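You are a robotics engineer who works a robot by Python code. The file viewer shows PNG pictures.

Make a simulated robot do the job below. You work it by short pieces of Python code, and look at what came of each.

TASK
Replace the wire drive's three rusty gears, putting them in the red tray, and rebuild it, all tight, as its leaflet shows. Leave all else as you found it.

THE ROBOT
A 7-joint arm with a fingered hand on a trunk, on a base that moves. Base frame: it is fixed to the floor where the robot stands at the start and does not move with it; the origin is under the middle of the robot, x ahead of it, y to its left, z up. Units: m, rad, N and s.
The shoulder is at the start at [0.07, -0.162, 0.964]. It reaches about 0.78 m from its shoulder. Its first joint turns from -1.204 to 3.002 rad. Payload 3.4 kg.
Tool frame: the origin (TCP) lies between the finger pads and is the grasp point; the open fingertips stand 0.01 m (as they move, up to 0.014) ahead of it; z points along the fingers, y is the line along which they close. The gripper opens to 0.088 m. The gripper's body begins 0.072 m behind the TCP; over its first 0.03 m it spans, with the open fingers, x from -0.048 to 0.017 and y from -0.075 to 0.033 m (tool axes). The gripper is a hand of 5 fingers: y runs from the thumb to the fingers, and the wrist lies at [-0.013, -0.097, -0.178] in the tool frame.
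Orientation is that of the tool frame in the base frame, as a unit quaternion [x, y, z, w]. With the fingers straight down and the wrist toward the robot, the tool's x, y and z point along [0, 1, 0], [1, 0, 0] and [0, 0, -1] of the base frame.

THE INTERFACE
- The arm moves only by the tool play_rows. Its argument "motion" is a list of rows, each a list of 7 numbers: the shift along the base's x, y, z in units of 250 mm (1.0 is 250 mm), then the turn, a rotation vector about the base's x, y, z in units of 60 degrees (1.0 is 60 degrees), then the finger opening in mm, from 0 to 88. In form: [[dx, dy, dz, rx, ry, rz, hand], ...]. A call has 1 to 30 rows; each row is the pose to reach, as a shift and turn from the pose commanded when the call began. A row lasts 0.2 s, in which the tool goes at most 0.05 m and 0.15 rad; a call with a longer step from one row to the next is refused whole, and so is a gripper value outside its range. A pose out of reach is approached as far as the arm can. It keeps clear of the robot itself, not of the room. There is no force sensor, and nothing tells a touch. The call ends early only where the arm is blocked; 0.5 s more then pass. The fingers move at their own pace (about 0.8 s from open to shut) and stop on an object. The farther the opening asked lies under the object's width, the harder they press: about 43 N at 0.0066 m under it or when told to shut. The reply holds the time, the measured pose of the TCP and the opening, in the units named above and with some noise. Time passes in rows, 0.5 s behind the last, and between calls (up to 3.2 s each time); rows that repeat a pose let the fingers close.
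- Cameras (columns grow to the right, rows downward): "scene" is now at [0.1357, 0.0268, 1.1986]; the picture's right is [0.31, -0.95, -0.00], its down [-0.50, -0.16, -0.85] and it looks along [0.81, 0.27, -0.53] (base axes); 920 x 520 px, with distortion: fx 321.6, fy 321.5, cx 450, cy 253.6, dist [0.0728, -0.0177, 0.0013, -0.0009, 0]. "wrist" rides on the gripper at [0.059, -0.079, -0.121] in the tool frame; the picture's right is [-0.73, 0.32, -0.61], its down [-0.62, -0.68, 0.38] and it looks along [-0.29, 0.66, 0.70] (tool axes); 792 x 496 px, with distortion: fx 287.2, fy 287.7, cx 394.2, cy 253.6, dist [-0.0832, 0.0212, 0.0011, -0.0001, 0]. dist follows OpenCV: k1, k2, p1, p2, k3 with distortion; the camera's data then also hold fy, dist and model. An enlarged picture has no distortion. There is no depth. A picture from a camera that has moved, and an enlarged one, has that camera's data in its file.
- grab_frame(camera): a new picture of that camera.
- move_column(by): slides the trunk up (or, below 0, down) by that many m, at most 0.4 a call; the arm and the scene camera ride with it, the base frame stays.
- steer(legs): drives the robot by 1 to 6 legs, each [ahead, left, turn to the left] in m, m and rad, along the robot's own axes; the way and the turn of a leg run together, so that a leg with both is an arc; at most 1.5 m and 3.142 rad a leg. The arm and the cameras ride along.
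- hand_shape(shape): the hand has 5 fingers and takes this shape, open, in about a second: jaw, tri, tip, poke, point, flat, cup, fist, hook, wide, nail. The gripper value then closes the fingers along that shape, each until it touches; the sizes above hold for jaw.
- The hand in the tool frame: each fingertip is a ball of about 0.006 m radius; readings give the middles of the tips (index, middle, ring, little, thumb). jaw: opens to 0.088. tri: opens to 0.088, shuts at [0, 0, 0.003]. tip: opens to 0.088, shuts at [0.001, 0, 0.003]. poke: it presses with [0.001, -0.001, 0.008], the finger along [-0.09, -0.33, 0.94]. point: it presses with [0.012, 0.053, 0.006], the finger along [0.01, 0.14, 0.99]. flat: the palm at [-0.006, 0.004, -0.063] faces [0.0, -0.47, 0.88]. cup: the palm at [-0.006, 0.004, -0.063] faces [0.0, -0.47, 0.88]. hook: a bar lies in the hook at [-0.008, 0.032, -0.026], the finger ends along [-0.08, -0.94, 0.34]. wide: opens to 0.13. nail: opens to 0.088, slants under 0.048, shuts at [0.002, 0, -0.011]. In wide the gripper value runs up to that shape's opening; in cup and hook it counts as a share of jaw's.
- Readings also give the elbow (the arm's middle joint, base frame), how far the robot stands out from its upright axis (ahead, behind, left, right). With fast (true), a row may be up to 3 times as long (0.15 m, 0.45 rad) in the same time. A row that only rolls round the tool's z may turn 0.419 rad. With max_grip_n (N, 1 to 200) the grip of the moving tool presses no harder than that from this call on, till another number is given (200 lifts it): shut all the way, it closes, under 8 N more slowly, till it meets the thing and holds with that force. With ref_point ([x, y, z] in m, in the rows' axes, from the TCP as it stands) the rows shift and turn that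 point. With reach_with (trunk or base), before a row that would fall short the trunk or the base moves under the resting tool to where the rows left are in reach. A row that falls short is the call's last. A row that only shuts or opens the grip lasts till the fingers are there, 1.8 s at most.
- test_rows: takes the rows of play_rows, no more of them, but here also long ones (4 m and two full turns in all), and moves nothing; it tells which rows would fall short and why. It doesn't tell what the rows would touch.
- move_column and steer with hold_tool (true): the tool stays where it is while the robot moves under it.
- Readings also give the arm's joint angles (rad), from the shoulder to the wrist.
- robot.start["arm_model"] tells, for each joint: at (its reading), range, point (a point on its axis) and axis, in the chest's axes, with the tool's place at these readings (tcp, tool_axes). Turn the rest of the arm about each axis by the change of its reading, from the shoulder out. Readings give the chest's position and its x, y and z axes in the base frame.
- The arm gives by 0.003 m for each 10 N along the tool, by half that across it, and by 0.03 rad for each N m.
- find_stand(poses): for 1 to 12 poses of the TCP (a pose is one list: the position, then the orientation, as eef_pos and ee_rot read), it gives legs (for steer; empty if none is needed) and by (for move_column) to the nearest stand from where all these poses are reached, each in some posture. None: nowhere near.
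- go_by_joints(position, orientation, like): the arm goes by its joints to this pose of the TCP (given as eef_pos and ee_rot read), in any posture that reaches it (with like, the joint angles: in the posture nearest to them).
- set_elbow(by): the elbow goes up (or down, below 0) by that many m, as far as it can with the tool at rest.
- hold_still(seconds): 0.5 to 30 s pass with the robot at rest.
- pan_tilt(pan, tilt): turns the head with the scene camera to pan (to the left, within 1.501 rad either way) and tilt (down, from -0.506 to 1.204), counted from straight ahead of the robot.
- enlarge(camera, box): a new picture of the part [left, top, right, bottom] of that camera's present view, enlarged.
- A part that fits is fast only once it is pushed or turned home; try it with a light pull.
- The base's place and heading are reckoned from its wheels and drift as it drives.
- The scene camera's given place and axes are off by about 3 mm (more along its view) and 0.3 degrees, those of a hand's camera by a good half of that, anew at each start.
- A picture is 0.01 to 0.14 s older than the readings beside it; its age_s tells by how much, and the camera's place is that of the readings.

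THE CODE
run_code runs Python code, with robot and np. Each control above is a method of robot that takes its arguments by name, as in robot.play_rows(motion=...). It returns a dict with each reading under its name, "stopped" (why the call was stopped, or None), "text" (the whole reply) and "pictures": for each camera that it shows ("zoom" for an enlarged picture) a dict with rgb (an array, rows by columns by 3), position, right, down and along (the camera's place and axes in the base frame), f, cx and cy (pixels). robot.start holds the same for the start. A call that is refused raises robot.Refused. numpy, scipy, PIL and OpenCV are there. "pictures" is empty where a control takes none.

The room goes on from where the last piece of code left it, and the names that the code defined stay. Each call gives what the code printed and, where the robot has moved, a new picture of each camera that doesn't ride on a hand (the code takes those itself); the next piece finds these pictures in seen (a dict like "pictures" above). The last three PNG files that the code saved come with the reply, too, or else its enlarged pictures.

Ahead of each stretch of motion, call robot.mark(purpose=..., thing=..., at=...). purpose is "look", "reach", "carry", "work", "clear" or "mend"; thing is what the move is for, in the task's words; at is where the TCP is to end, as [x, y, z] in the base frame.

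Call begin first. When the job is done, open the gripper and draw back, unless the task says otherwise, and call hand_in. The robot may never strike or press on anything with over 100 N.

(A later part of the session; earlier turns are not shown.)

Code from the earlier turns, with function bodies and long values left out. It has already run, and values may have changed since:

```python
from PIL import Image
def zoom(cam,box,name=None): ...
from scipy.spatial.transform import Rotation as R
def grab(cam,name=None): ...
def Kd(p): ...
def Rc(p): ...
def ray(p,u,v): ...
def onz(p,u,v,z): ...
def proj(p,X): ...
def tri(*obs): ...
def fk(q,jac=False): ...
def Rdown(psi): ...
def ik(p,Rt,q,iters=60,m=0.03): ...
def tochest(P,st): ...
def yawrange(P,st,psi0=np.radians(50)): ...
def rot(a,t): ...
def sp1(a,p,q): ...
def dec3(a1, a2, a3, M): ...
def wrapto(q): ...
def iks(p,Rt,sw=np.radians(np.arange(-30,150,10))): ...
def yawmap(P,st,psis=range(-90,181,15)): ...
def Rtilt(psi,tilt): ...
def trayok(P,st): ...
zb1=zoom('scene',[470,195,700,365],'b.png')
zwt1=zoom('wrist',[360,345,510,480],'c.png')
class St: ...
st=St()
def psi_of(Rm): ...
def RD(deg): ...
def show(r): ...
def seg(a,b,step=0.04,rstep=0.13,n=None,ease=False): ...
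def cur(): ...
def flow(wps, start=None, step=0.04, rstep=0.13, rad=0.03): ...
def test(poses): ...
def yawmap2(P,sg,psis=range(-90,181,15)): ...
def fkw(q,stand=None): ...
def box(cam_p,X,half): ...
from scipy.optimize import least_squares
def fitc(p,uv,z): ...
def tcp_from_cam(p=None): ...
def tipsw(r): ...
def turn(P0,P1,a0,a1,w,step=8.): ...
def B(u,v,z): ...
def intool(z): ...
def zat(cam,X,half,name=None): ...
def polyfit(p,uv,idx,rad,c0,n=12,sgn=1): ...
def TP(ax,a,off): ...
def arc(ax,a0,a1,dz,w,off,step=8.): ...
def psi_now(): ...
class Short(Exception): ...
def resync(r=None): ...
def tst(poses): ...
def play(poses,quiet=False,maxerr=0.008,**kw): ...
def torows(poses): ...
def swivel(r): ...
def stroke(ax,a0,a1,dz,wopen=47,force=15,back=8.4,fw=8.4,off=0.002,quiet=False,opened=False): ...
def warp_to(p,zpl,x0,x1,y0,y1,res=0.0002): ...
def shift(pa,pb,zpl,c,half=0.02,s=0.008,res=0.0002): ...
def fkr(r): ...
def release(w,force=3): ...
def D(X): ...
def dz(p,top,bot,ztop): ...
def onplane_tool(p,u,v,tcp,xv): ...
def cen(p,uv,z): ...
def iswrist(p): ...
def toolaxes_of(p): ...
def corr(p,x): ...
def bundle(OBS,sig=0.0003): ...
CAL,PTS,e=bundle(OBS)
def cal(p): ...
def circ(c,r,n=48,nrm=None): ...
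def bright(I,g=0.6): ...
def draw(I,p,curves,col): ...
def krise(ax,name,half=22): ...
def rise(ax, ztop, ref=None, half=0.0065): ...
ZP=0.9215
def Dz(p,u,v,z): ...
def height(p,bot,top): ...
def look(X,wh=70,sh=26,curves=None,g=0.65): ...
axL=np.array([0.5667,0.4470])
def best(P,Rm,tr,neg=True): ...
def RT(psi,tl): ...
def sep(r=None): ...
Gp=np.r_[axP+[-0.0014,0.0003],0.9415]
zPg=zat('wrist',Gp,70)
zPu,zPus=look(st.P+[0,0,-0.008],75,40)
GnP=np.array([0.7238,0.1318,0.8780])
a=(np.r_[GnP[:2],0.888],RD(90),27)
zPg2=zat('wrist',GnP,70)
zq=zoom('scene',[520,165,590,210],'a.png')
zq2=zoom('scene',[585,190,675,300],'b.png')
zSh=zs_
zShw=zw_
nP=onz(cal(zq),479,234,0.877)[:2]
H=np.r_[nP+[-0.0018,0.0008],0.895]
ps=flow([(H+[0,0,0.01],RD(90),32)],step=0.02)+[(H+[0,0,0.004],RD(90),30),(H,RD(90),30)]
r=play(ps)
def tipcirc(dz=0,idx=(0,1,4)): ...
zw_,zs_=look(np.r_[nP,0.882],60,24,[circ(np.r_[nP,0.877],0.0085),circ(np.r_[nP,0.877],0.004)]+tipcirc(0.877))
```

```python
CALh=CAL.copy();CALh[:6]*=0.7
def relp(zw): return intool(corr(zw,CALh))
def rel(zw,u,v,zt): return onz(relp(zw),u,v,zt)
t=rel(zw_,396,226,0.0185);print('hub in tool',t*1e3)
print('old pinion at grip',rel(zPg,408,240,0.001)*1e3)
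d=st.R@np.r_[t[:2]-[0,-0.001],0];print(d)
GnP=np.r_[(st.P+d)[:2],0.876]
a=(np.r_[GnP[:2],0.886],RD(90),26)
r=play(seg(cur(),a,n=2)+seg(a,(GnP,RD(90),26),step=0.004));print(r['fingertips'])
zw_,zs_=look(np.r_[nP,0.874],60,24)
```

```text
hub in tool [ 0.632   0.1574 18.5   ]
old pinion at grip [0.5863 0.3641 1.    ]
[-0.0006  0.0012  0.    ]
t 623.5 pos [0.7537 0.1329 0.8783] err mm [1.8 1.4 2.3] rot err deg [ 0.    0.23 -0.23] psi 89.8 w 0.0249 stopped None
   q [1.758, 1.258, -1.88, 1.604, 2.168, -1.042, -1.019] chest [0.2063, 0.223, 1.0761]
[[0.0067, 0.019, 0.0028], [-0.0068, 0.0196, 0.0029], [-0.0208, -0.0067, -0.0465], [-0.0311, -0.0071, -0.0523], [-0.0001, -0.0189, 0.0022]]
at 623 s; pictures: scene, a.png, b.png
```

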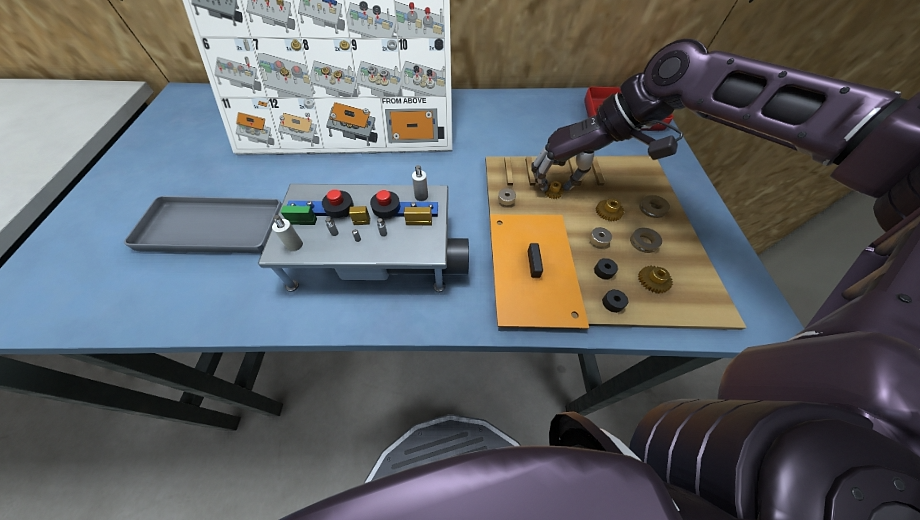

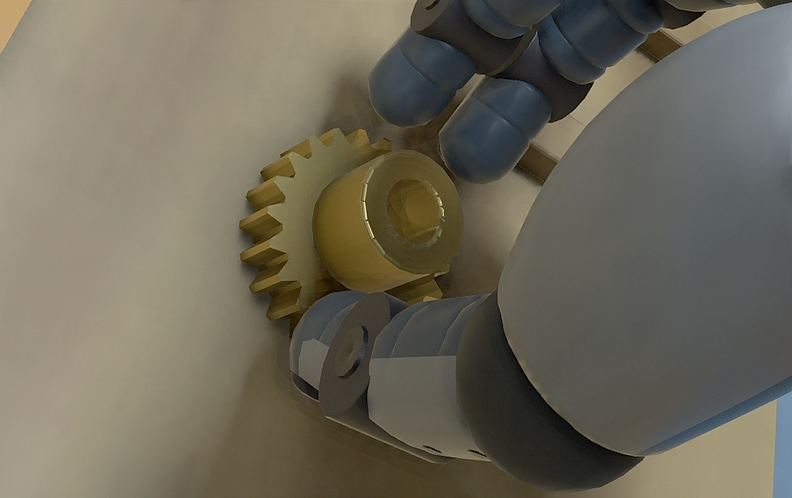

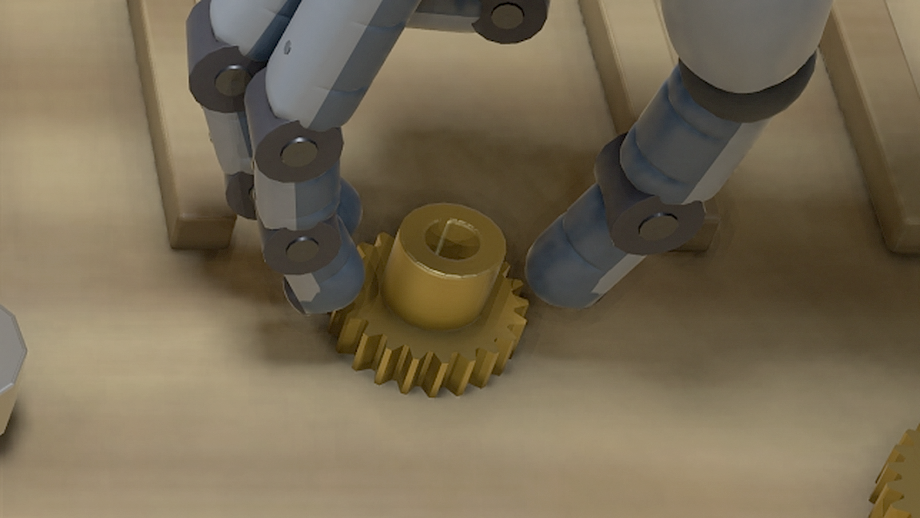

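```python
print(rel(zw_,415,212,-0.001)*1e3)
r=play([(GnP,RD(90),0)],max_grip_n=10);print(r['fingertips'],sep())
z=zat('wrist',GnP,60);Image.fromarray(bright(z['rgb'])).save('c.png')
def held(lo,hi): 
    t=np.array(st.last['fingertips']);s=((t[0,1]+t[1,1])/2-t[4,1])*1e3 if st.last['shape']=='tri' else sep();print('span',round(s,1));return lo<s<hi
if held(17,28):
    robot.mark(purpose='carry',thing='new pinion',at=list(Gp))
    r=play(seg(cur(),(GnP+[0,0,0.02],RD(90),0),step=0.007));print(r['fingertips'])
zw_,zs_=look(st.P+[0,0,-0.005],50,22)
```

```text
[ 0.5293 -1.2981 -1.    ]
t 625.0 pos [0.7538 0.1329 0.8782] err mm [1.9 1.4 2.2] rot err deg [ 0.    0.23 -0.23] psi 89.8 w 0.0103 stopped None
   q [1.758, 1.258, -1.88, 1.604, 2.168, -1.042, -1.019] chest [0.2064, 0.2229, 1.0761]
[[0.0081, 0.0093, 0.0031], [-0.0086, 0.0098, 0.0036], [-0.0213, -0.0064, -0.0508], [-0.0306, -0.0062, -0.0561], [0.0006, -0.011, 0.0019]] 21.7
span 20.5
t 626.3 pos [0.754  0.1325 0.8966] err mm [2.1 1.  0.6] rot err deg [ 0.    0.23 -0.23] psi 89.8 w 0.0098 stopped None
   q [1.791, 1.265, -1.857, 1.611, 2.162, -1.087, -0.986] chest [0.2064, 0.2229, 1.0761]
[[0.0081, 0.0093, 0.0031], [-0.0086, 0.0098, 0.0036], [-0.0215, -0.005, -0.0551], [-0.0313, -0.0049, -0.0589], [0.0006, -0.011, 0.0019]]
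at 626 s; pictures: scene, c.png, a.png, b.png
```

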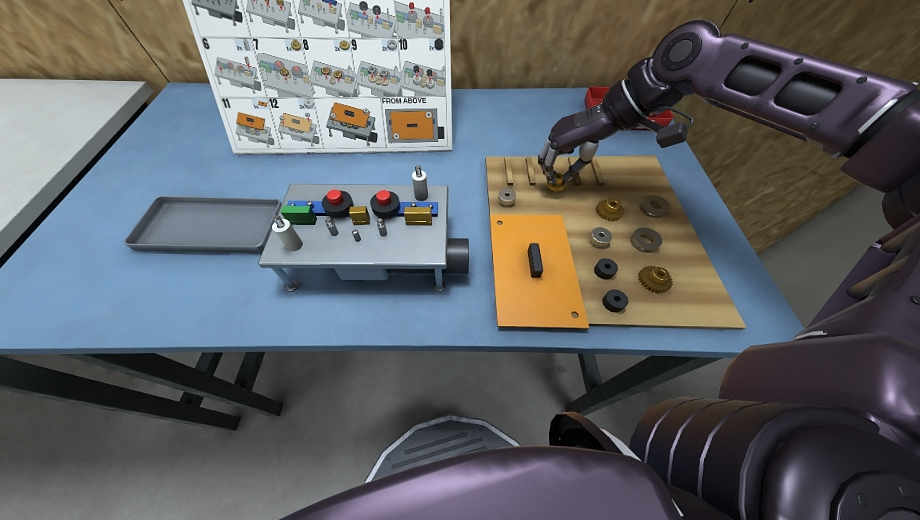

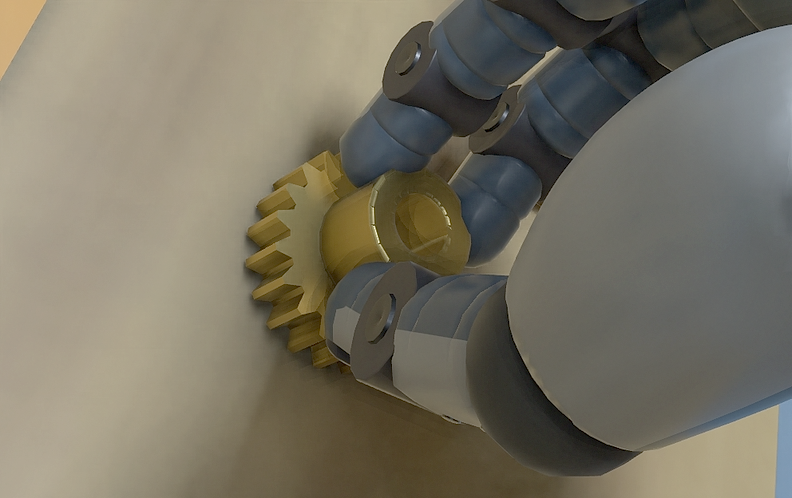

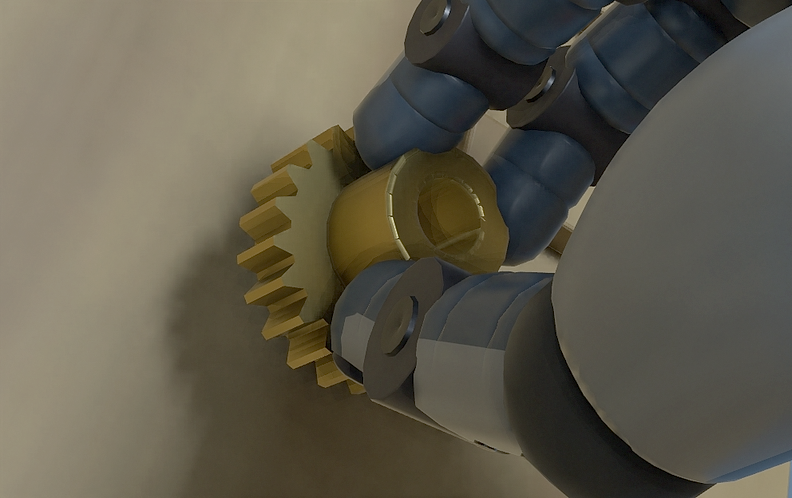

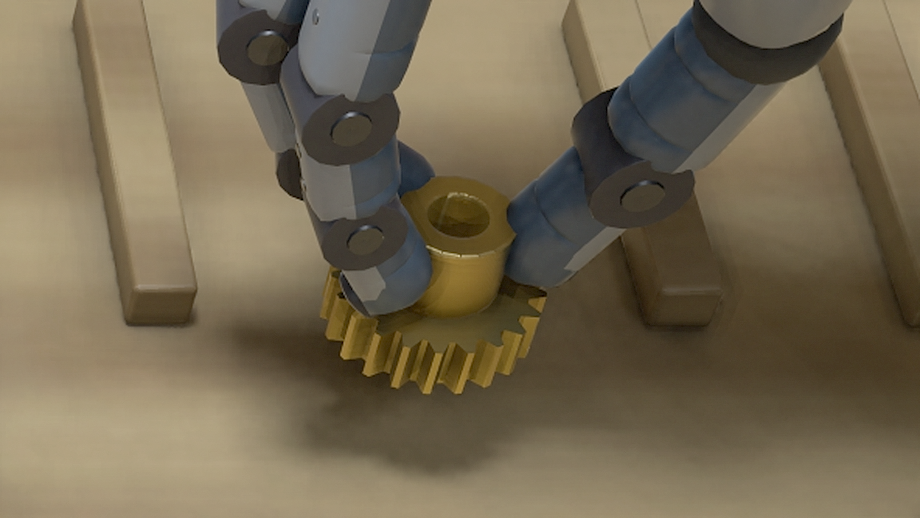

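```python
def big(z,name,crop=None,k=2,g=0.6,curves=None,p=None):
    I=bright(z['rgb'],g)
    if curves: draw(I,p or z,curves,(0,255,0))
    if crop: I=I[crop[1]:crop[3],crop[0]:crop[2]]
    Image.fromarray(I).resize((int(I.shape[1]*k),int(I.shape[0]*k)),Image.LANCZOS).save(name)
def partfit(views,c0,tilt0=(0,0),sigt=0.3):
    # views: list of (camera in tool frame, [(radius,height,[uv..]),...]); returns bottom centre and axis in the tool frame (height along -z)
    def frame(x): return R.from_rotvec([x[3],x[4],0]).as_matrix()
    def res(x):
        out=[];A=frame(x)
        for i,(p,feats) in enumerate(views):
            c=x[:3]+(x[5+3*(i-1):8+3*(i-1)] if i else 0)
            for rad,h,uv in feats:
                if rad==0: out+=list(proj(p,c+A@[0,0,-h])-np.array(uv[0]));continue
                P=proj(p,c+circ([0,0,-h],rad,360)@A.T);cc=proj(p,c+A@[0,0,-h])
                for q in np.array(uv,float):
                    k=np.argmin(np.linalg.norm(P-q,axis=1))%360;tn=P[k+1]-P[k-1 if k else -2];n=np.array([tn[1],-tn[0]]);n/=np.linalg.norm(n);out.append((q-P[k])@n)
        return np.r_[out,x[3:5]/sigt,x[5:]/0.0015]
    s=least_squares(res,np.r_[c0,tilt0,np.zeros(3*(len(views)-1))],x_scale=np.r_[[1e-3]*3,.02,.02,[1e-3]*(3*(len(views)-1))],diff_step=None,loss='soft_l1',f_scale=1.5)
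    cov=np.linalg.inv(s.jac.T@s.jac)
    print('bottom mm',np.round(s.x[:3]*1e3,1),'tilt deg',np.round(np.degrees(s.x[3:5]),1),'+-',np.round(np.sqrt(np.diag(cov))[:5]*[1e3,1e3,1e3,57,57],1),'offs',np.round(s.x[5:]*1e3,1),'rms',round(float(np.sqrt(np.mean(s.fun**2))),2))
    return s.x
def sceneintool(zs): return intool(cal(zs))
def partcurves(x,spec,off=0):
    A=R.from_rotvec([x[3],x[4],0]).as_matrix();return [x[:3]+off+circ([0,0,-h],r_,72)@A.T for r_,h in spec]
# model sizes from the pinion standing on the board
for z in (0.857,):
    a=fitc(cal(zq),[(343,333),(353,351),(372,372),(396,387),(424,398),(455,402),(485,400),(511,392),(531,378),(543,360)],z);print('teeth bottom',a[0],np.round(np.diff(np.unwrap(np.arctan2(*(a[2]-a[0][:2]).T[::-1])))*57.3,1))
print(fitc(cal(zq),[(421,228),(437,202),(475,196),(515,209),(534,240),(520,268),(483,277),(442,263)],0.877)[0],fitc(cal(zq),[(448,230),(475,212),(510,236),(484,257)],0.877)[0])
big(zw_,'a.png',(220,100,540,420),3);big(zs_,'b.png',(300,150,580,410),3)
```

```text
teeth bottom [0.7544 0.1297 0.0158] [14.4 18.1 16.3 16.5 17.  17.2 16.8 17.  16.7]
[0.754  0.1298 0.0086] [0.7542 0.1295 0.0047]
at 626 s; pictures: a.png, b.png
```

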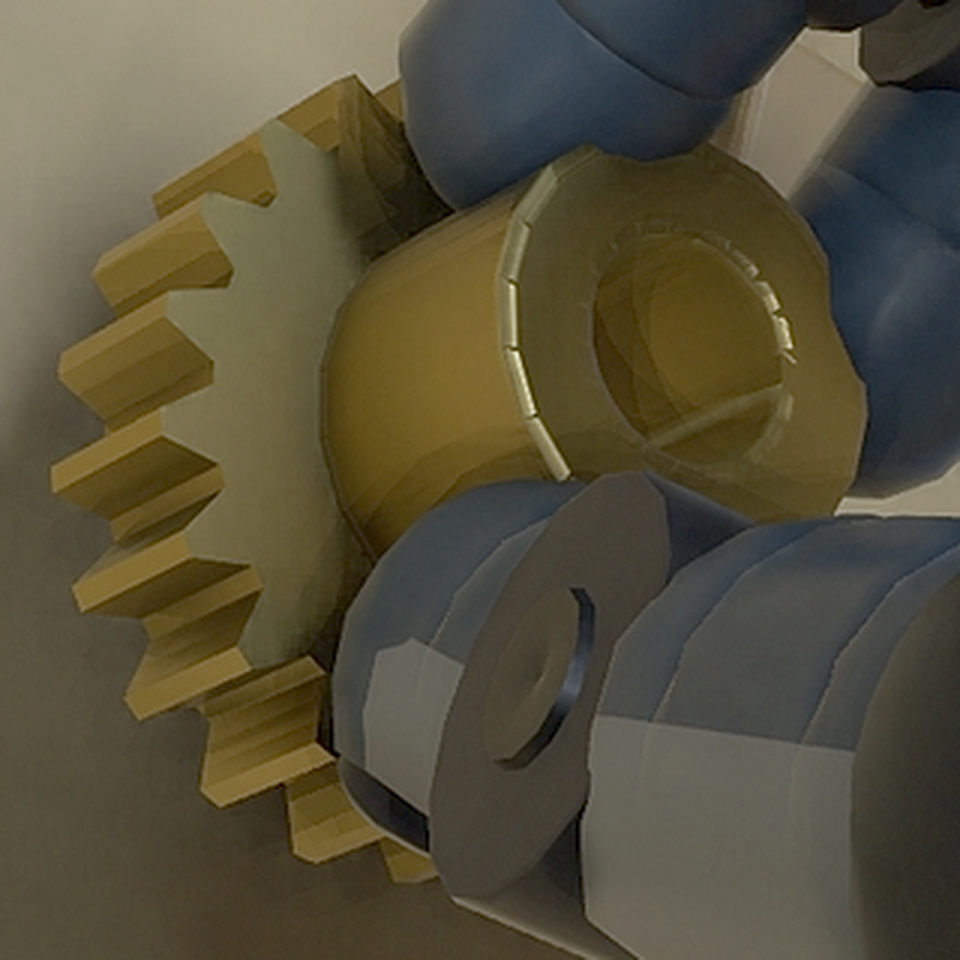

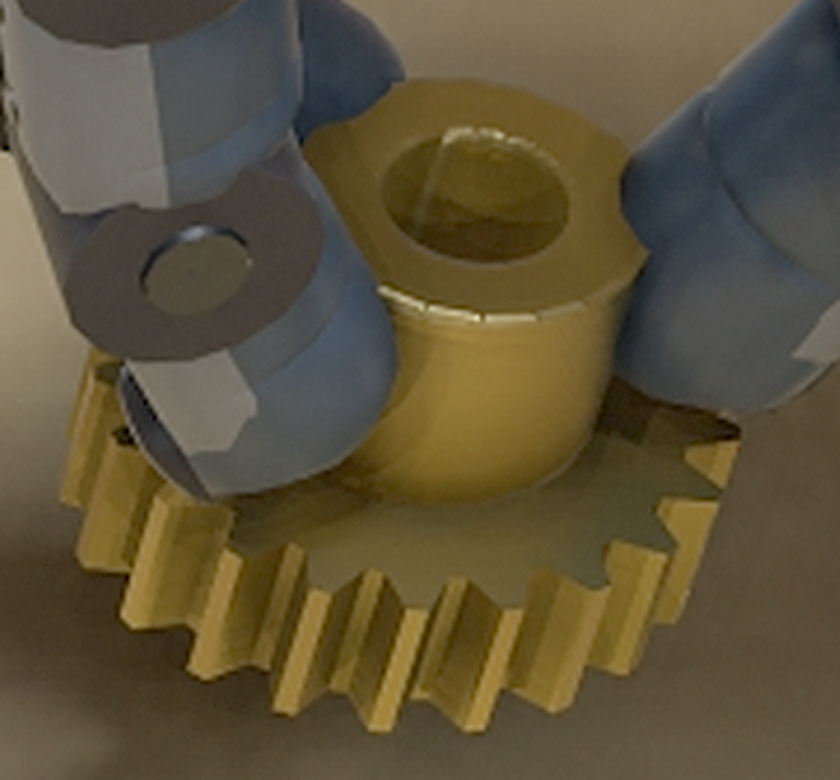

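```python
def un(pts,o,k): return [((u+0.5)/k-0.5+o[0],(v+0.5)/k-0.5+o[1]) for u,v in pts]
o=(220,100)
fw=[(0.0157,0,un([(154,207),(96,277),(61,370),(53,478),(77,601),(132,708),(212,798),(305,858)],o,3)),
    (0.0157,0.008,un([(268,128),(209,200),(167,300),(161,423),(188,543),(244,661),(322,754)],o,3)),
    (0.0086,0.0198,un([(520,200),(502,280),(505,350),(525,420),(565,478),(750,170),(800,215),(864,420),(855,470)],o,3)),
    (0.0086,0.008,un([(324,380),(322,440),(345,510),(350,290)],o,3)),(0,0.020,un([(693,350)],o,3))]
o=(300,150)
fs=[(0.0157,0,un([(66,502),(84,566),(130,624),(199,676),(285,713),(378,729),(470,730),(555,711),(623,672),(672,621)],o,3)),
    (0.0157,0.008,un([(122,445),(166,502),(233,552),(322,592),(416,608),(512,609),(598,585),(665,548),(712,500),(738,440)],o,3)),
    (0.0086,0.0198,un([(400,82),(500,82),(580,117),(645,255),(570,312),(480,324),(385,300)],o,3)),(0,0.020,un([(478,196)],o,3))]
xw=partfit([(relp(zw_),fw)],[0,0,0.018]);xs=partfit([(sceneintool(zs_),fs)],[0,0,0.018]);xP=partfit([(relp(zw_),fw),(sceneintool(zs_),fs)],[0,0,0.018])
zPh,zPhs=zw_,zs_
```

```text
bottom mm [-0.7  1.1 20.9] tilt deg [ 3.2 -0.7] +- [0.1 0.2 0.4 0.5 0.4] offs [] rms 0.99
bottom mm [-5.4 -3.1 24.9] tilt deg [ 1.9 -0.2] +- [1.2 0.4 1.1 0.5 0.5] offs [] rms 1.03
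bottom mm [-0.6  1.3 21. ] tilt deg [ 2.4 -0.4] +- [0.1 0.2 0.3 0.4 0.3] offs [-2.7 -3.9  2. ] rms 1.17
at 626 s; pictures: none, as the robot has not moved
```

```python
def lev(psi,x): return RD(psi)@R.from_rotvec([x[3],x[4],0]).as_matrix().T
BIAS=np.array([0.0013,0.0005,0.001])
def aim(Xbottom,psi,x):
    Rm=lev(psi,x);return np.array(Xbottom)-Rm@x[:3]-BIAS,Rm
axP=np.array([0.5615,0.4130])
H,Rm=aim(np.r_[axP,0.951],98.2,xP)
ps=flow([(st.P+[0,0,0.06],RD(91),0),(np.array([0.64,0.23,1.018]),lev(95,xP),0),(np.r_[H[:2],1.018],Rm,0),(H+[0,0,0.012],Rm,0)],step=0.035,rad=0.04)
ps+=seg(ps[-1],(H,Rm,0),n=3)
r=play(ps);print(r['fingertips']);held(17,28)
zw_=zat('wrist',st.P+[0,0,-0.022],50);zs_=zat('scene',st.P+[0,0,-0.022],26)
big(zw_,'a.png',k=1.5,curves=partcurves(xP,[(0.0157,0),(0.0086,0.02)]),p=relp(zw_));big(zs_,'b.png',k=1.3)
```

```text
t 629.9 pos [0.5601 0.4111 0.9732] err mm [0.1 0.8 2.3] rot err deg [-0.24  0.09 -0.52] psi 97.7 w 0.0105 stopped None
   q [2.039, 0.611, -1.876, 2.091, 1.822, -0.686, 0.122] chest [0.206, 0.2239, 1.0784]
[[0.0074, 0.0106, 0.003], [-0.0079, 0.0086, 0.0029], [-0.0205, -0.0037, -0.0553], [-0.0313, -0.0049, -0.0589], [0.0006, -0.0114, 0.0029]]
span 21.0
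at 630 s; pictures: scene, a.png, b.png
```

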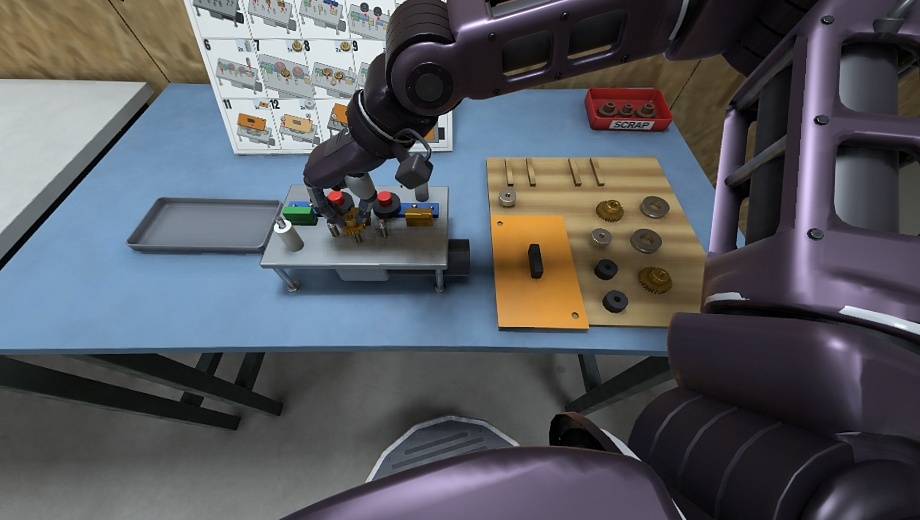

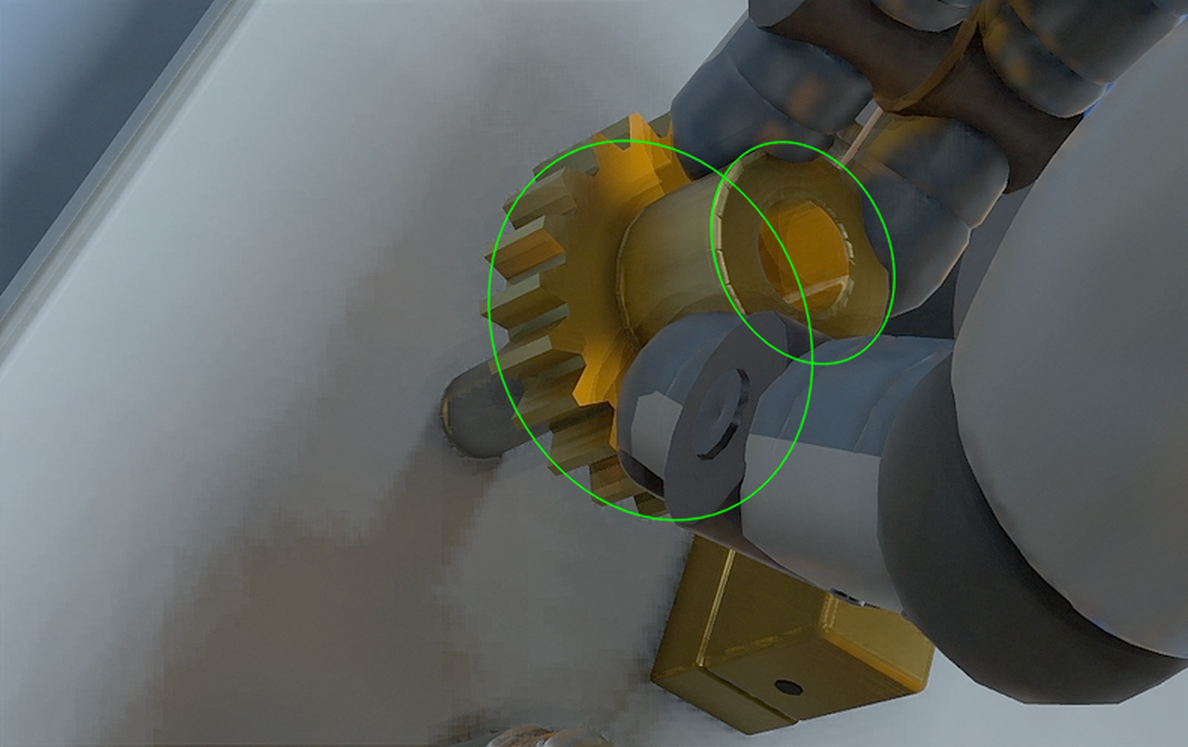

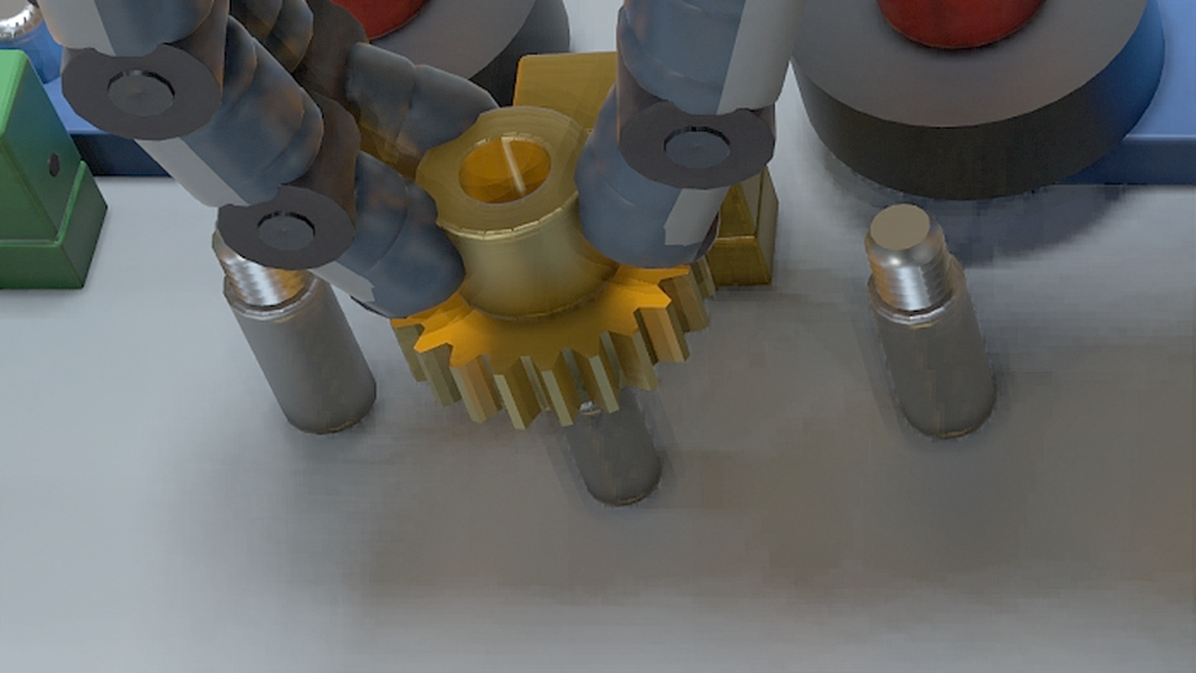

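```python
def fitr(p,uv,z,rad):
    X=np.array([onz(p,u,v,z) for u,v in uv])[:,:2];c0=X.mean(0);o=np.array(p['position'])[:2];c0=c0+rad*0.7*(c0-o)/np.linalg.norm(c0-o)
    s=least_squares(lambda c:np.linalg.norm(X-c,axis=1)-rad,c0);return s.x,np.round(np.abs(s.fun).max()*1e3,2)
def wcam(zw): return corr(zw,CALh)
a,b=zw_['tcp'];print('tcp',a)
gb=a+b@xP[:3];print('gear bottom (wrist frame)',gb)
shw=fitr(wcam(zw_),un([(443,400),(446,425),(460,450),(485,458),(455,378)],(0,0),1.5),ZP-0.0005,0.004);print('shaft (wrist)',shw,'delta',(shw[0]-gb[:2])*1e3)
shs=fitr(cal(zs_),un([(589,490),(605,502),(625,504),(648,496),(660,478)],(0,0),1.3),ZP-0.0005,0.004);print('shaft (scene)',shs)
uv=un([(420,378),(447,404),(480,422),(522,428),(567,424),(613,411),(654,389),(684,360),(705,326),(712,294)],(0,0),1.3)
for z in (0.950,0.951,0.952,0.953):
    g=fitc(cal(zs_),uv,z)[0];print(z,g,'delta',(shs[0]-g[:2])*1e3,'top',onz(cal(zs_),*un([(505,169)],(0,0),1.3)[0],z+0.02))
print('old pinion lifted: ',zPu['P'],zPu['tcp'][0],fitr(wcam(zPu),[(278,295),(281,307),(291,316),(305,316),(283,283)],ZP-0.0005,0.004))
```

```text
tcp [0.5608 0.4112 0.9733]
gear bottom (wrist frame) [0.561  0.4133 0.9524]
shaft (wrist) (array([0.5617, 0.4143]), np.float64(0.16)) delta [0.7179 0.967 ]
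shaft (scene) (array([0.5616, 0.413 ]), np.float64(0.12))
0.95 [0.5611 0.4126 0.0152] delta [0.502  0.3326] top [0.5619 0.4131 0.97  ]
0.951 [0.5603 0.4121 0.0152] delta [1.2397 0.8237] top [0.5611 0.4126 0.971 ]
0.952 [0.5596 0.4116 0.0151] delta [1.9774 1.3149] top [0.5603 0.412  0.972 ]
0.953 [0.5589 0.4111 0.0151] delta [2.7151 1.8061] top [0.5595 0.4115 0.973 ]
old pinion lifted:  [0.5598 0.4131 0.9735] [0.5628 0.4129 0.9745] (array([0.5623, 0.4138]), np.float64(0.23))
at 630 s; pictures: none, as the robot has not moved
```

```python
H1=st.P+[0.001,0.001,-0.006];Rm=st.R.copy()
r=play(seg(cur(),(H1,Rm,0),n=2)+seg((H1,Rm,0),(H1+[0,0,-0.014],Rm,0),step=0.0025),maxerr=0.012);print(r['fingertips'])
zw_=zat('wrist',st.P+[0,0,-0.015],50);zs_=zat('scene',st.P+[0,0,-0.015],26)
big(zw_,'a.png',k=1.2,curves=partcurves(xP,[(0.0157,0),(0.0086,0.02)]),p=relp(zw_));big(zs_,'b.png',k=1.2)
```

```text
t 631.8 pos [0.562  0.4123 0.9532] err mm [1.  1.  2.3] rot err deg [-0.24  0.09 -0.52] psi 97.7 w 0.0102 stopped None
   q [2.002, 0.607, -1.906, 2.101, 1.754, -0.651, 0.145] chest [0.2058, 0.2241, 1.0784]
[[0.0074, 0.0106, 0.003], [-0.0079, 0.0086, 0.0029], [-0.0205, -0.0037, -0.0553], [-0.0313, -0.0049, -0.0589], [-0.0004, -0.0111, 0.0022]]
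at 632 s; pictures: scene, a.png, b.png
```

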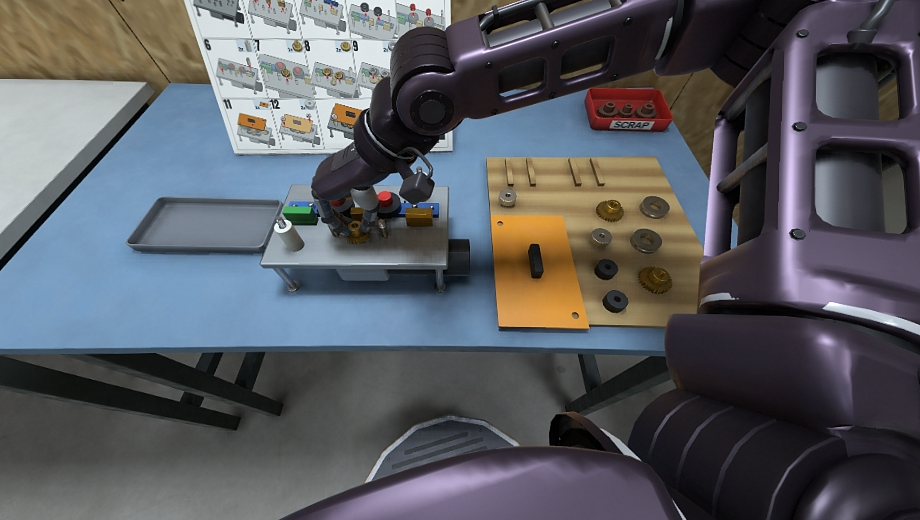

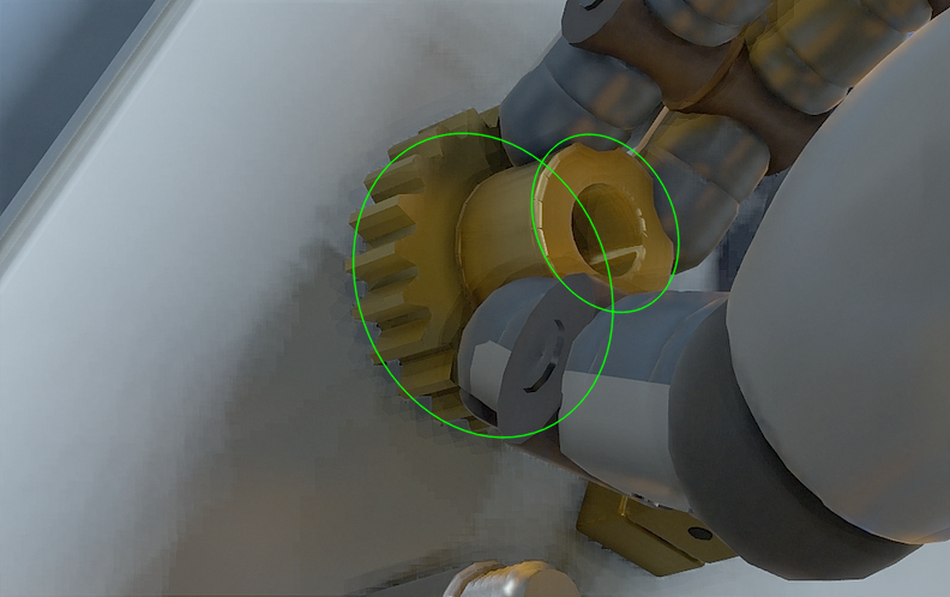

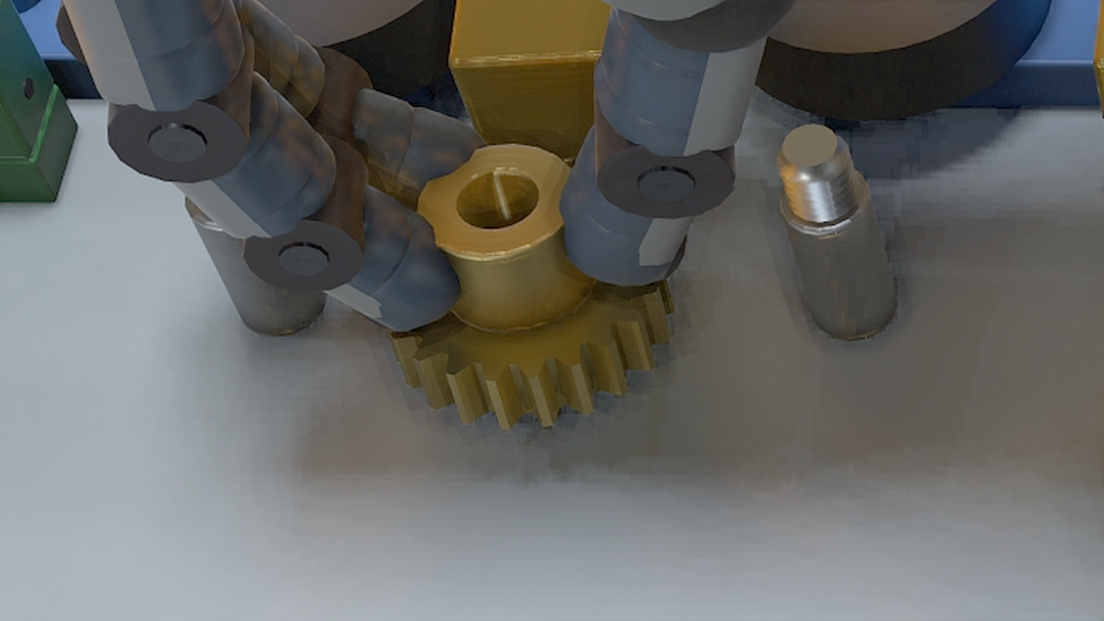

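```python
robot.mark(purpose='work',thing='new pinion',at=[*st.P[:2],0.9375])
r=play(seg(cur(),(np.r_[st.P[:2],0.9372],Rm,0),step=0.003),maxerr=0.012);print(r['fingertips'])
zw_=zat('wrist',np.r_[axP,0.932],50);zs_=zat('scene',np.r_[axP,0.932],26)
cv_=[circ(np.r_[axP,ZP-0.0005],0.0157),circ(np.r_[axP,0.9412],0.0086)]
big(zw_,'a.png',k=1.2);big(zs_,'b.png',k=1.2,curves=cv_,p=cal(zs_))
```

```text
t 633.1 pos [0.5625 0.4116 0.9427] err mm [1.5 0.3 5.5] rot err deg [ 0.12 -0.11 -0.52] psi 97.7 w 0.0097 stopped None
   q [1.981, 0.606, -1.923, 2.11, 1.703, -0.627, 0.169] chest [0.2051, 0.2225, 1.0774]
[[0.0073, 0.0103, 0.002], [-0.0079, 0.0086, 0.0029], [-0.0205, -0.0037, -0.0553], [-0.0313, -0.0049, -0.0589], [0.0007, -0.0105, 0.0019]]
at 633 s; pictures: scene, a.png, b.png
```

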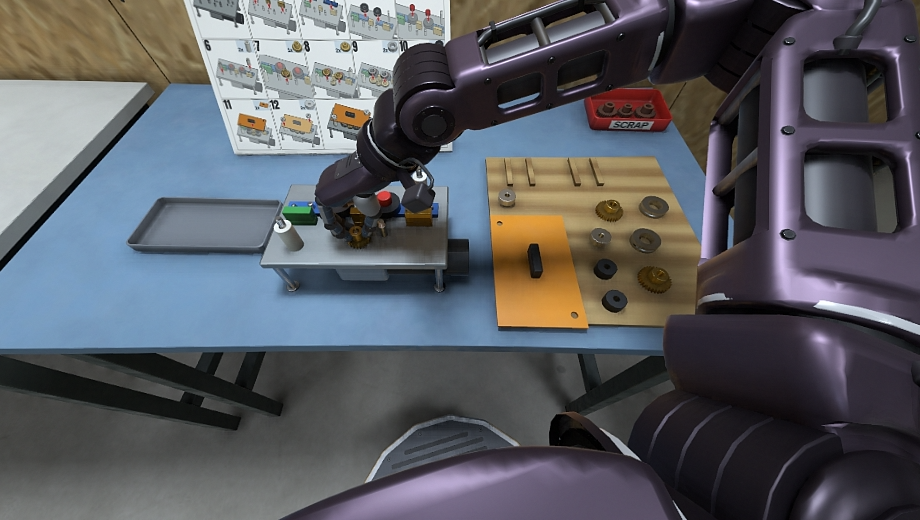

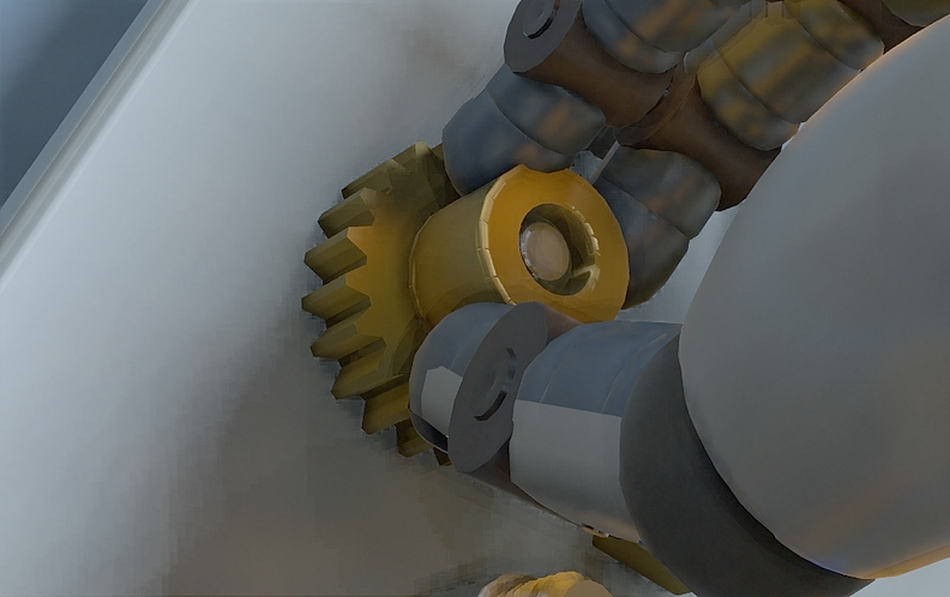

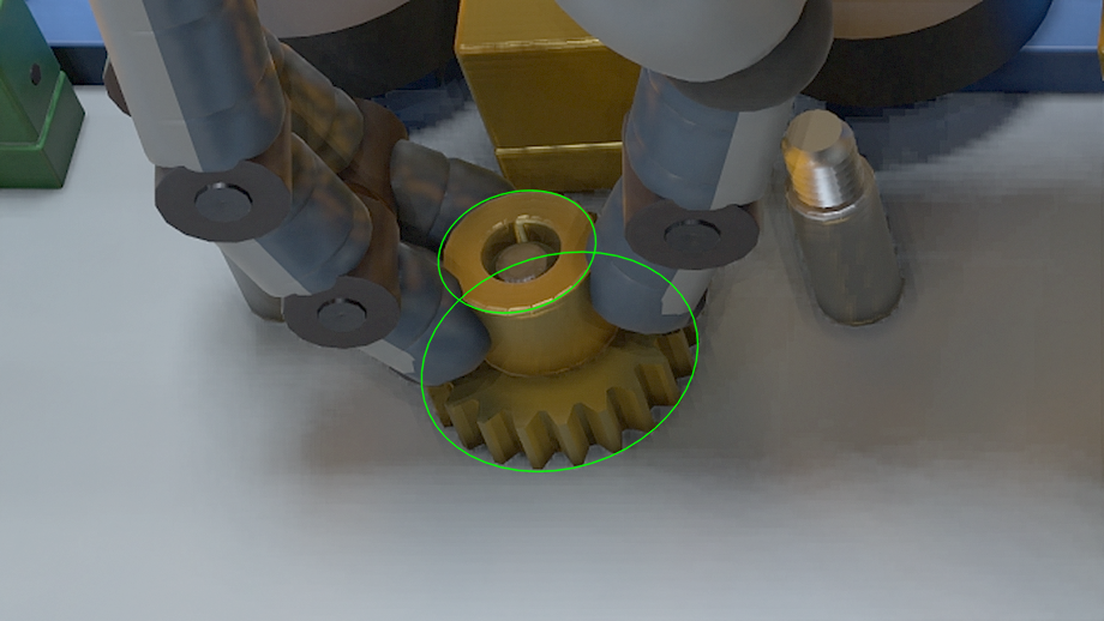

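```python
robot.mark(purpose='clear',thing='new pinion',at=[*st.P[:2],0.99])
play([(st.P+[0,0,0.0035],Rm,0)],quiet=True,max_grip_n=3)
r=play([(st.P,Rm,23)],quiet=True);print(r['fingertips'])
nF=np.array([0.7224,0.0396]);H=np.r_[nF+[-0.0018,0.0015],0.895]
robot.mark(purpose='reach',thing='first new gear',at=[*nF,0.876])
ps=seg(cur(),(st.P+[0,0,0.02],Rm,23),step=0.01)
ps+=flow([(st.P+[0,0,0.07],RD(97),30),(np.array([0.66,0.17,1.01]),RD(90),34),(H+[0,0,0.05],RD(82),34),(H+[0,0,0.008],RD(82),34)],start=ps[-1],step=0.04,rad=0.04)
ps+=seg(ps[-1],(H,RD(82),34),n=2)
r=play(ps);print(r['fingertips'])
zw_=zat('wrist',np.r_[nF,0.878],60);big(zw_,'a.png',k=1.3,curves=[circ([0,-0.001,0.019],0.0102)],p=relp(zw_))
zPs=zat('scene',np.r_[axP,0.93],16);big(zPs,'b.png',k=1.3)
zNs=zat('scene',np.r_[nF,0.875],24);big(zNs,'c.png',k=1.0)
```

```text
[[0.007, 0.0178, 0.0033], [-0.0087, 0.0131, 0.0022], [-0.021, -0.0051, -0.0496], [-0.0311, -0.0056, -0.0554], [0.001, -0.0175, 0.0033]]
t 639.0 pos [0.72   0.0433 0.8961] err mm [-0.6  2.2  1.1] rot err deg [-0.22  0.13 -0.02] psi 82.0 w 0.0348 stopped None
   q [1.834, 1.55, -1.857, 1.717, 2.093, -1.154, -0.984] chest [0.2048, 0.2236, 1.08]
[[0.0068, 0.0228, 0.003], [-0.0067, 0.0232, 0.003], [-0.021, -0.0058, -0.0468], [-0.0315, -0.0068, -0.0519], [0.0, -0.0242, 0.002]]
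at 639 s; pictures: scene, a.png, b.png, c.png
```

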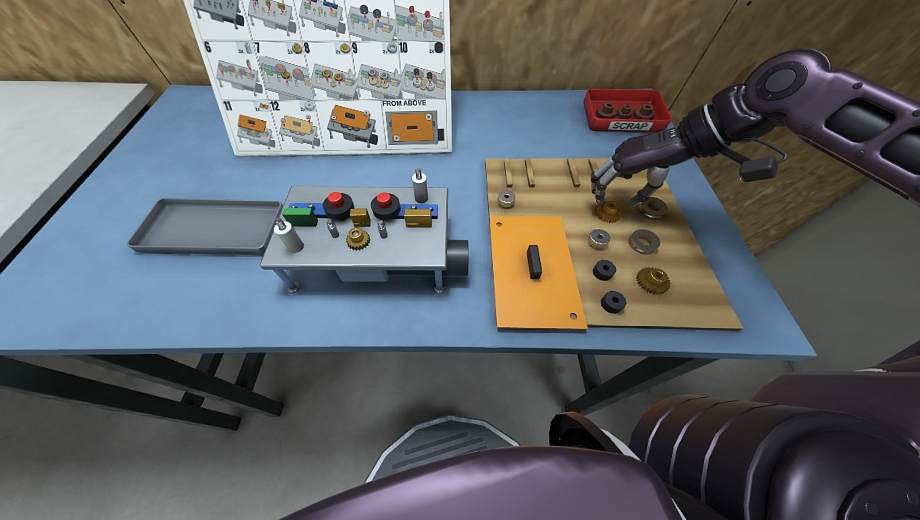

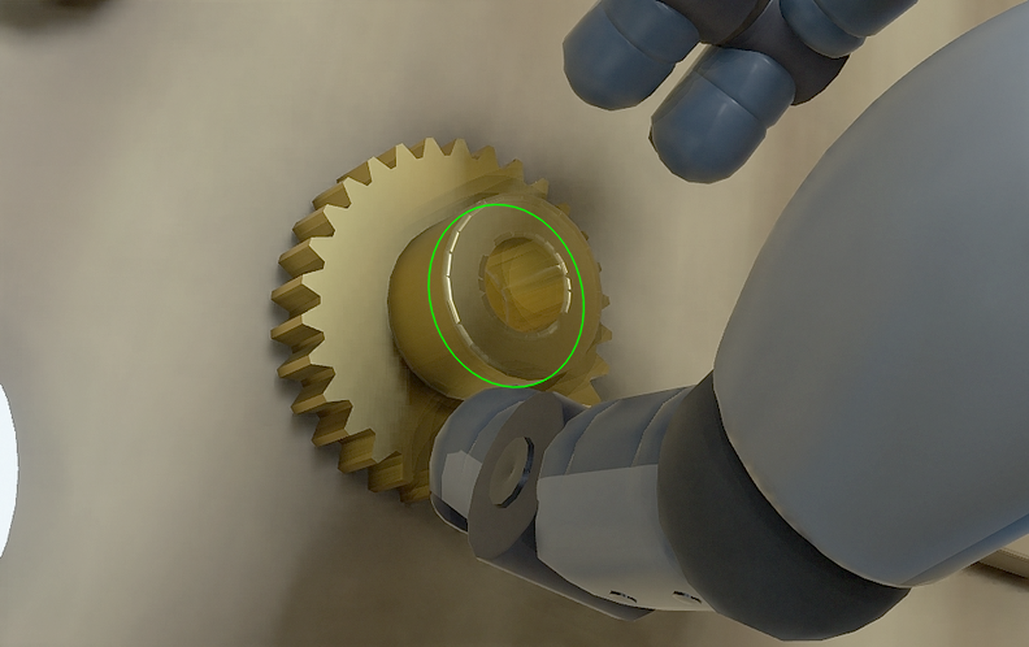

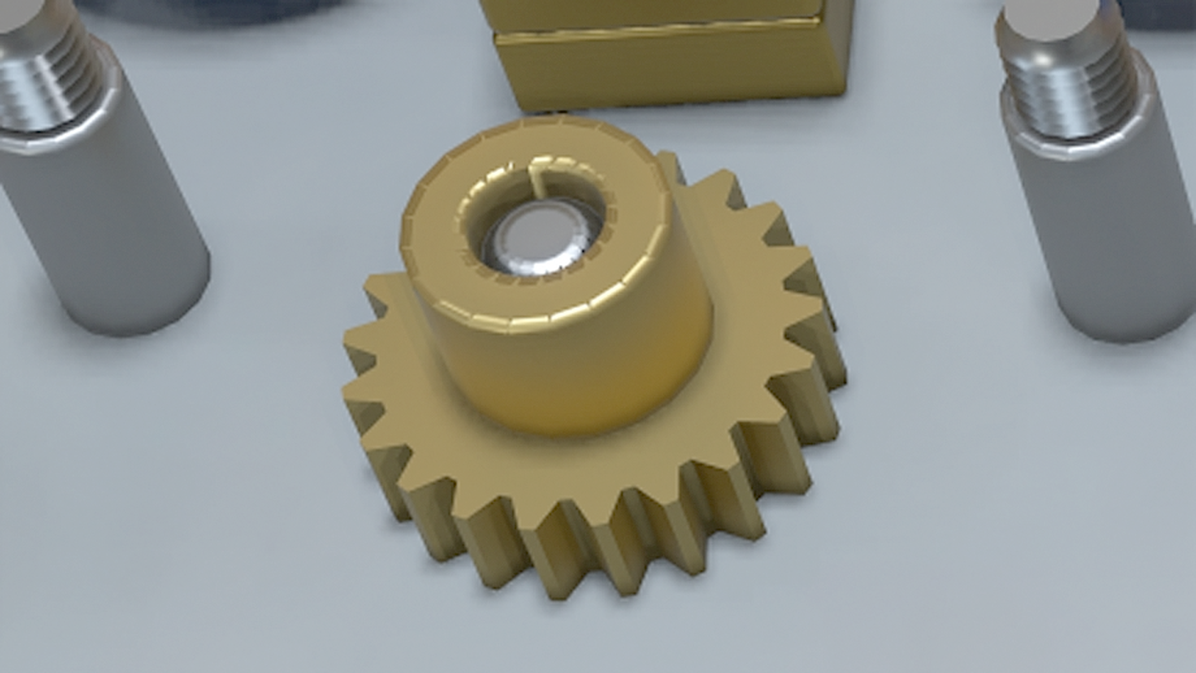

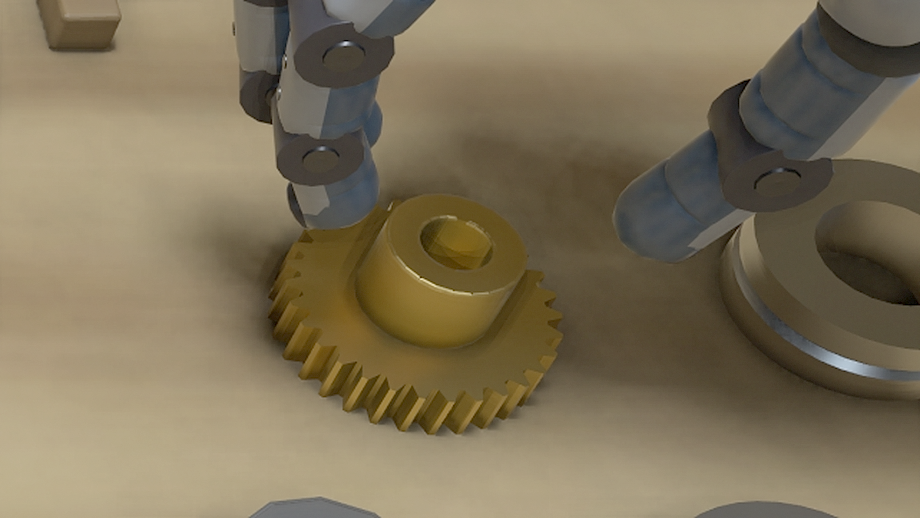

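```python
def phase(p,uv,z,N):
    a=fitc(p,uv,z);th=np.arctan2(*(a[2]-a[0][:2]).T[::-1]);m=np.exp(1j*N*th).mean()
    return a[0],np.degrees(np.angle(m))/N%(360/N),abs(m)
pinuv=un([(367,282),(343,338),(343,394),(363,443),(402,486),(458,515),(526,529),(598,524),(668,503),(732,467),(783,417),(812,361),(821,302),(808,248),(775,204),(727,170)],(0,0),1.3)
for N in (20,21,22): print(N,phase(cal(zPs),pinuv,0.929,N))
t=rel(zw_,*un([(526,284)],(0,0),1.3)[0],0.019);print('hub in tool',t*1e3)
d=st.R@np.r_[t[:2]-[0,-0.001],0];print(d)
Gn=np.r_[(st.P+d)[:2],0.876]
a=(np.r_[Gn[:2],0.886],RD(82),30)
r=play(seg(cur(),a,n=2)+seg(a,(Gn,RD(82),30),step=0.004)+[(Gn,RD(82),0)],max_grip_n=10);print(r['fingertips'])
z=zat('wrist',Gn,60);big(z,'c.png',k=1)
if held(20,30):
    robot.mark(purpose='carry',thing='first new gear',at=[*axL,0.942])
    r=play(seg(cur(),(Gn+[0,0,0.02],RD(82),0),step=0.007));print(r['fingertips'])
zw_=zat('wrist',st.P+[0,0,-0.01],50);zs_=zat('scene',st.P+[0,0,-0.01],22)
big(zw_,'a.png',(160,60,560,460),2.5);big(zs_,'b.png',(250,130,650,430),2.5)
```

```text
20 (array([0.5611, 0.4126, 0.0154]), np.float64(2.6109231919292), np.float64(0.3805369124048089))
21 (array([0.5611, 0.4126, 0.0154]), np.float64(13.11259676311356), np.float64(0.9720898217517726))
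22 (array([0.5611, 0.4126, 0.0154]), np.float64(4.211931013679946), np.float64(0.21268097309871434))
hub in tool [-1.4562  1.2754 19.    ]
[0.0018 0.0021 0.    ]
t 641.9 pos [0.7221 0.0435 0.8784] err mm [-0.3  0.3  2.4] rot err deg [-0.22  0.13 -0.02] psi 82.0 w 0.0127 stopped None
   q [1.792, 1.539, -1.88, 1.709, 2.1, -1.098, -1.018] chest [0.2048, 0.2237, 1.08]
[[0.0072, 0.0141, 0.0041], [-0.0079, 0.0117, 0.0036], [-0.021, -0.0065, -0.0507], [-0.0295, -0.0063, -0.0556], [-0.0001, -0.0135, 0.0022]]
span 26.4
t 642.9 pos [0.7231 0.0445 0.8986] err mm [0.7 1.3 2.6] rot err deg [-0.22  0.13 -0.02] psi 82.0 w 0.013 stopped None
   q [1.82, 1.541, -1.836, 1.712, 2.093, -1.157, -0.977] chest [0.2048, 0.2237, 1.08]
[[0.0069, 0.0139, 0.0032], [-0.0079, 0.0117, 0.0036], [-0.0212, -0.0051, -0.0554], [-0.0316, -0.0047, -0.0588], [-0.0001, -0.0135, 0.0022]]
at 643 s; pictures: scene, c.png, a.png, b.png
```

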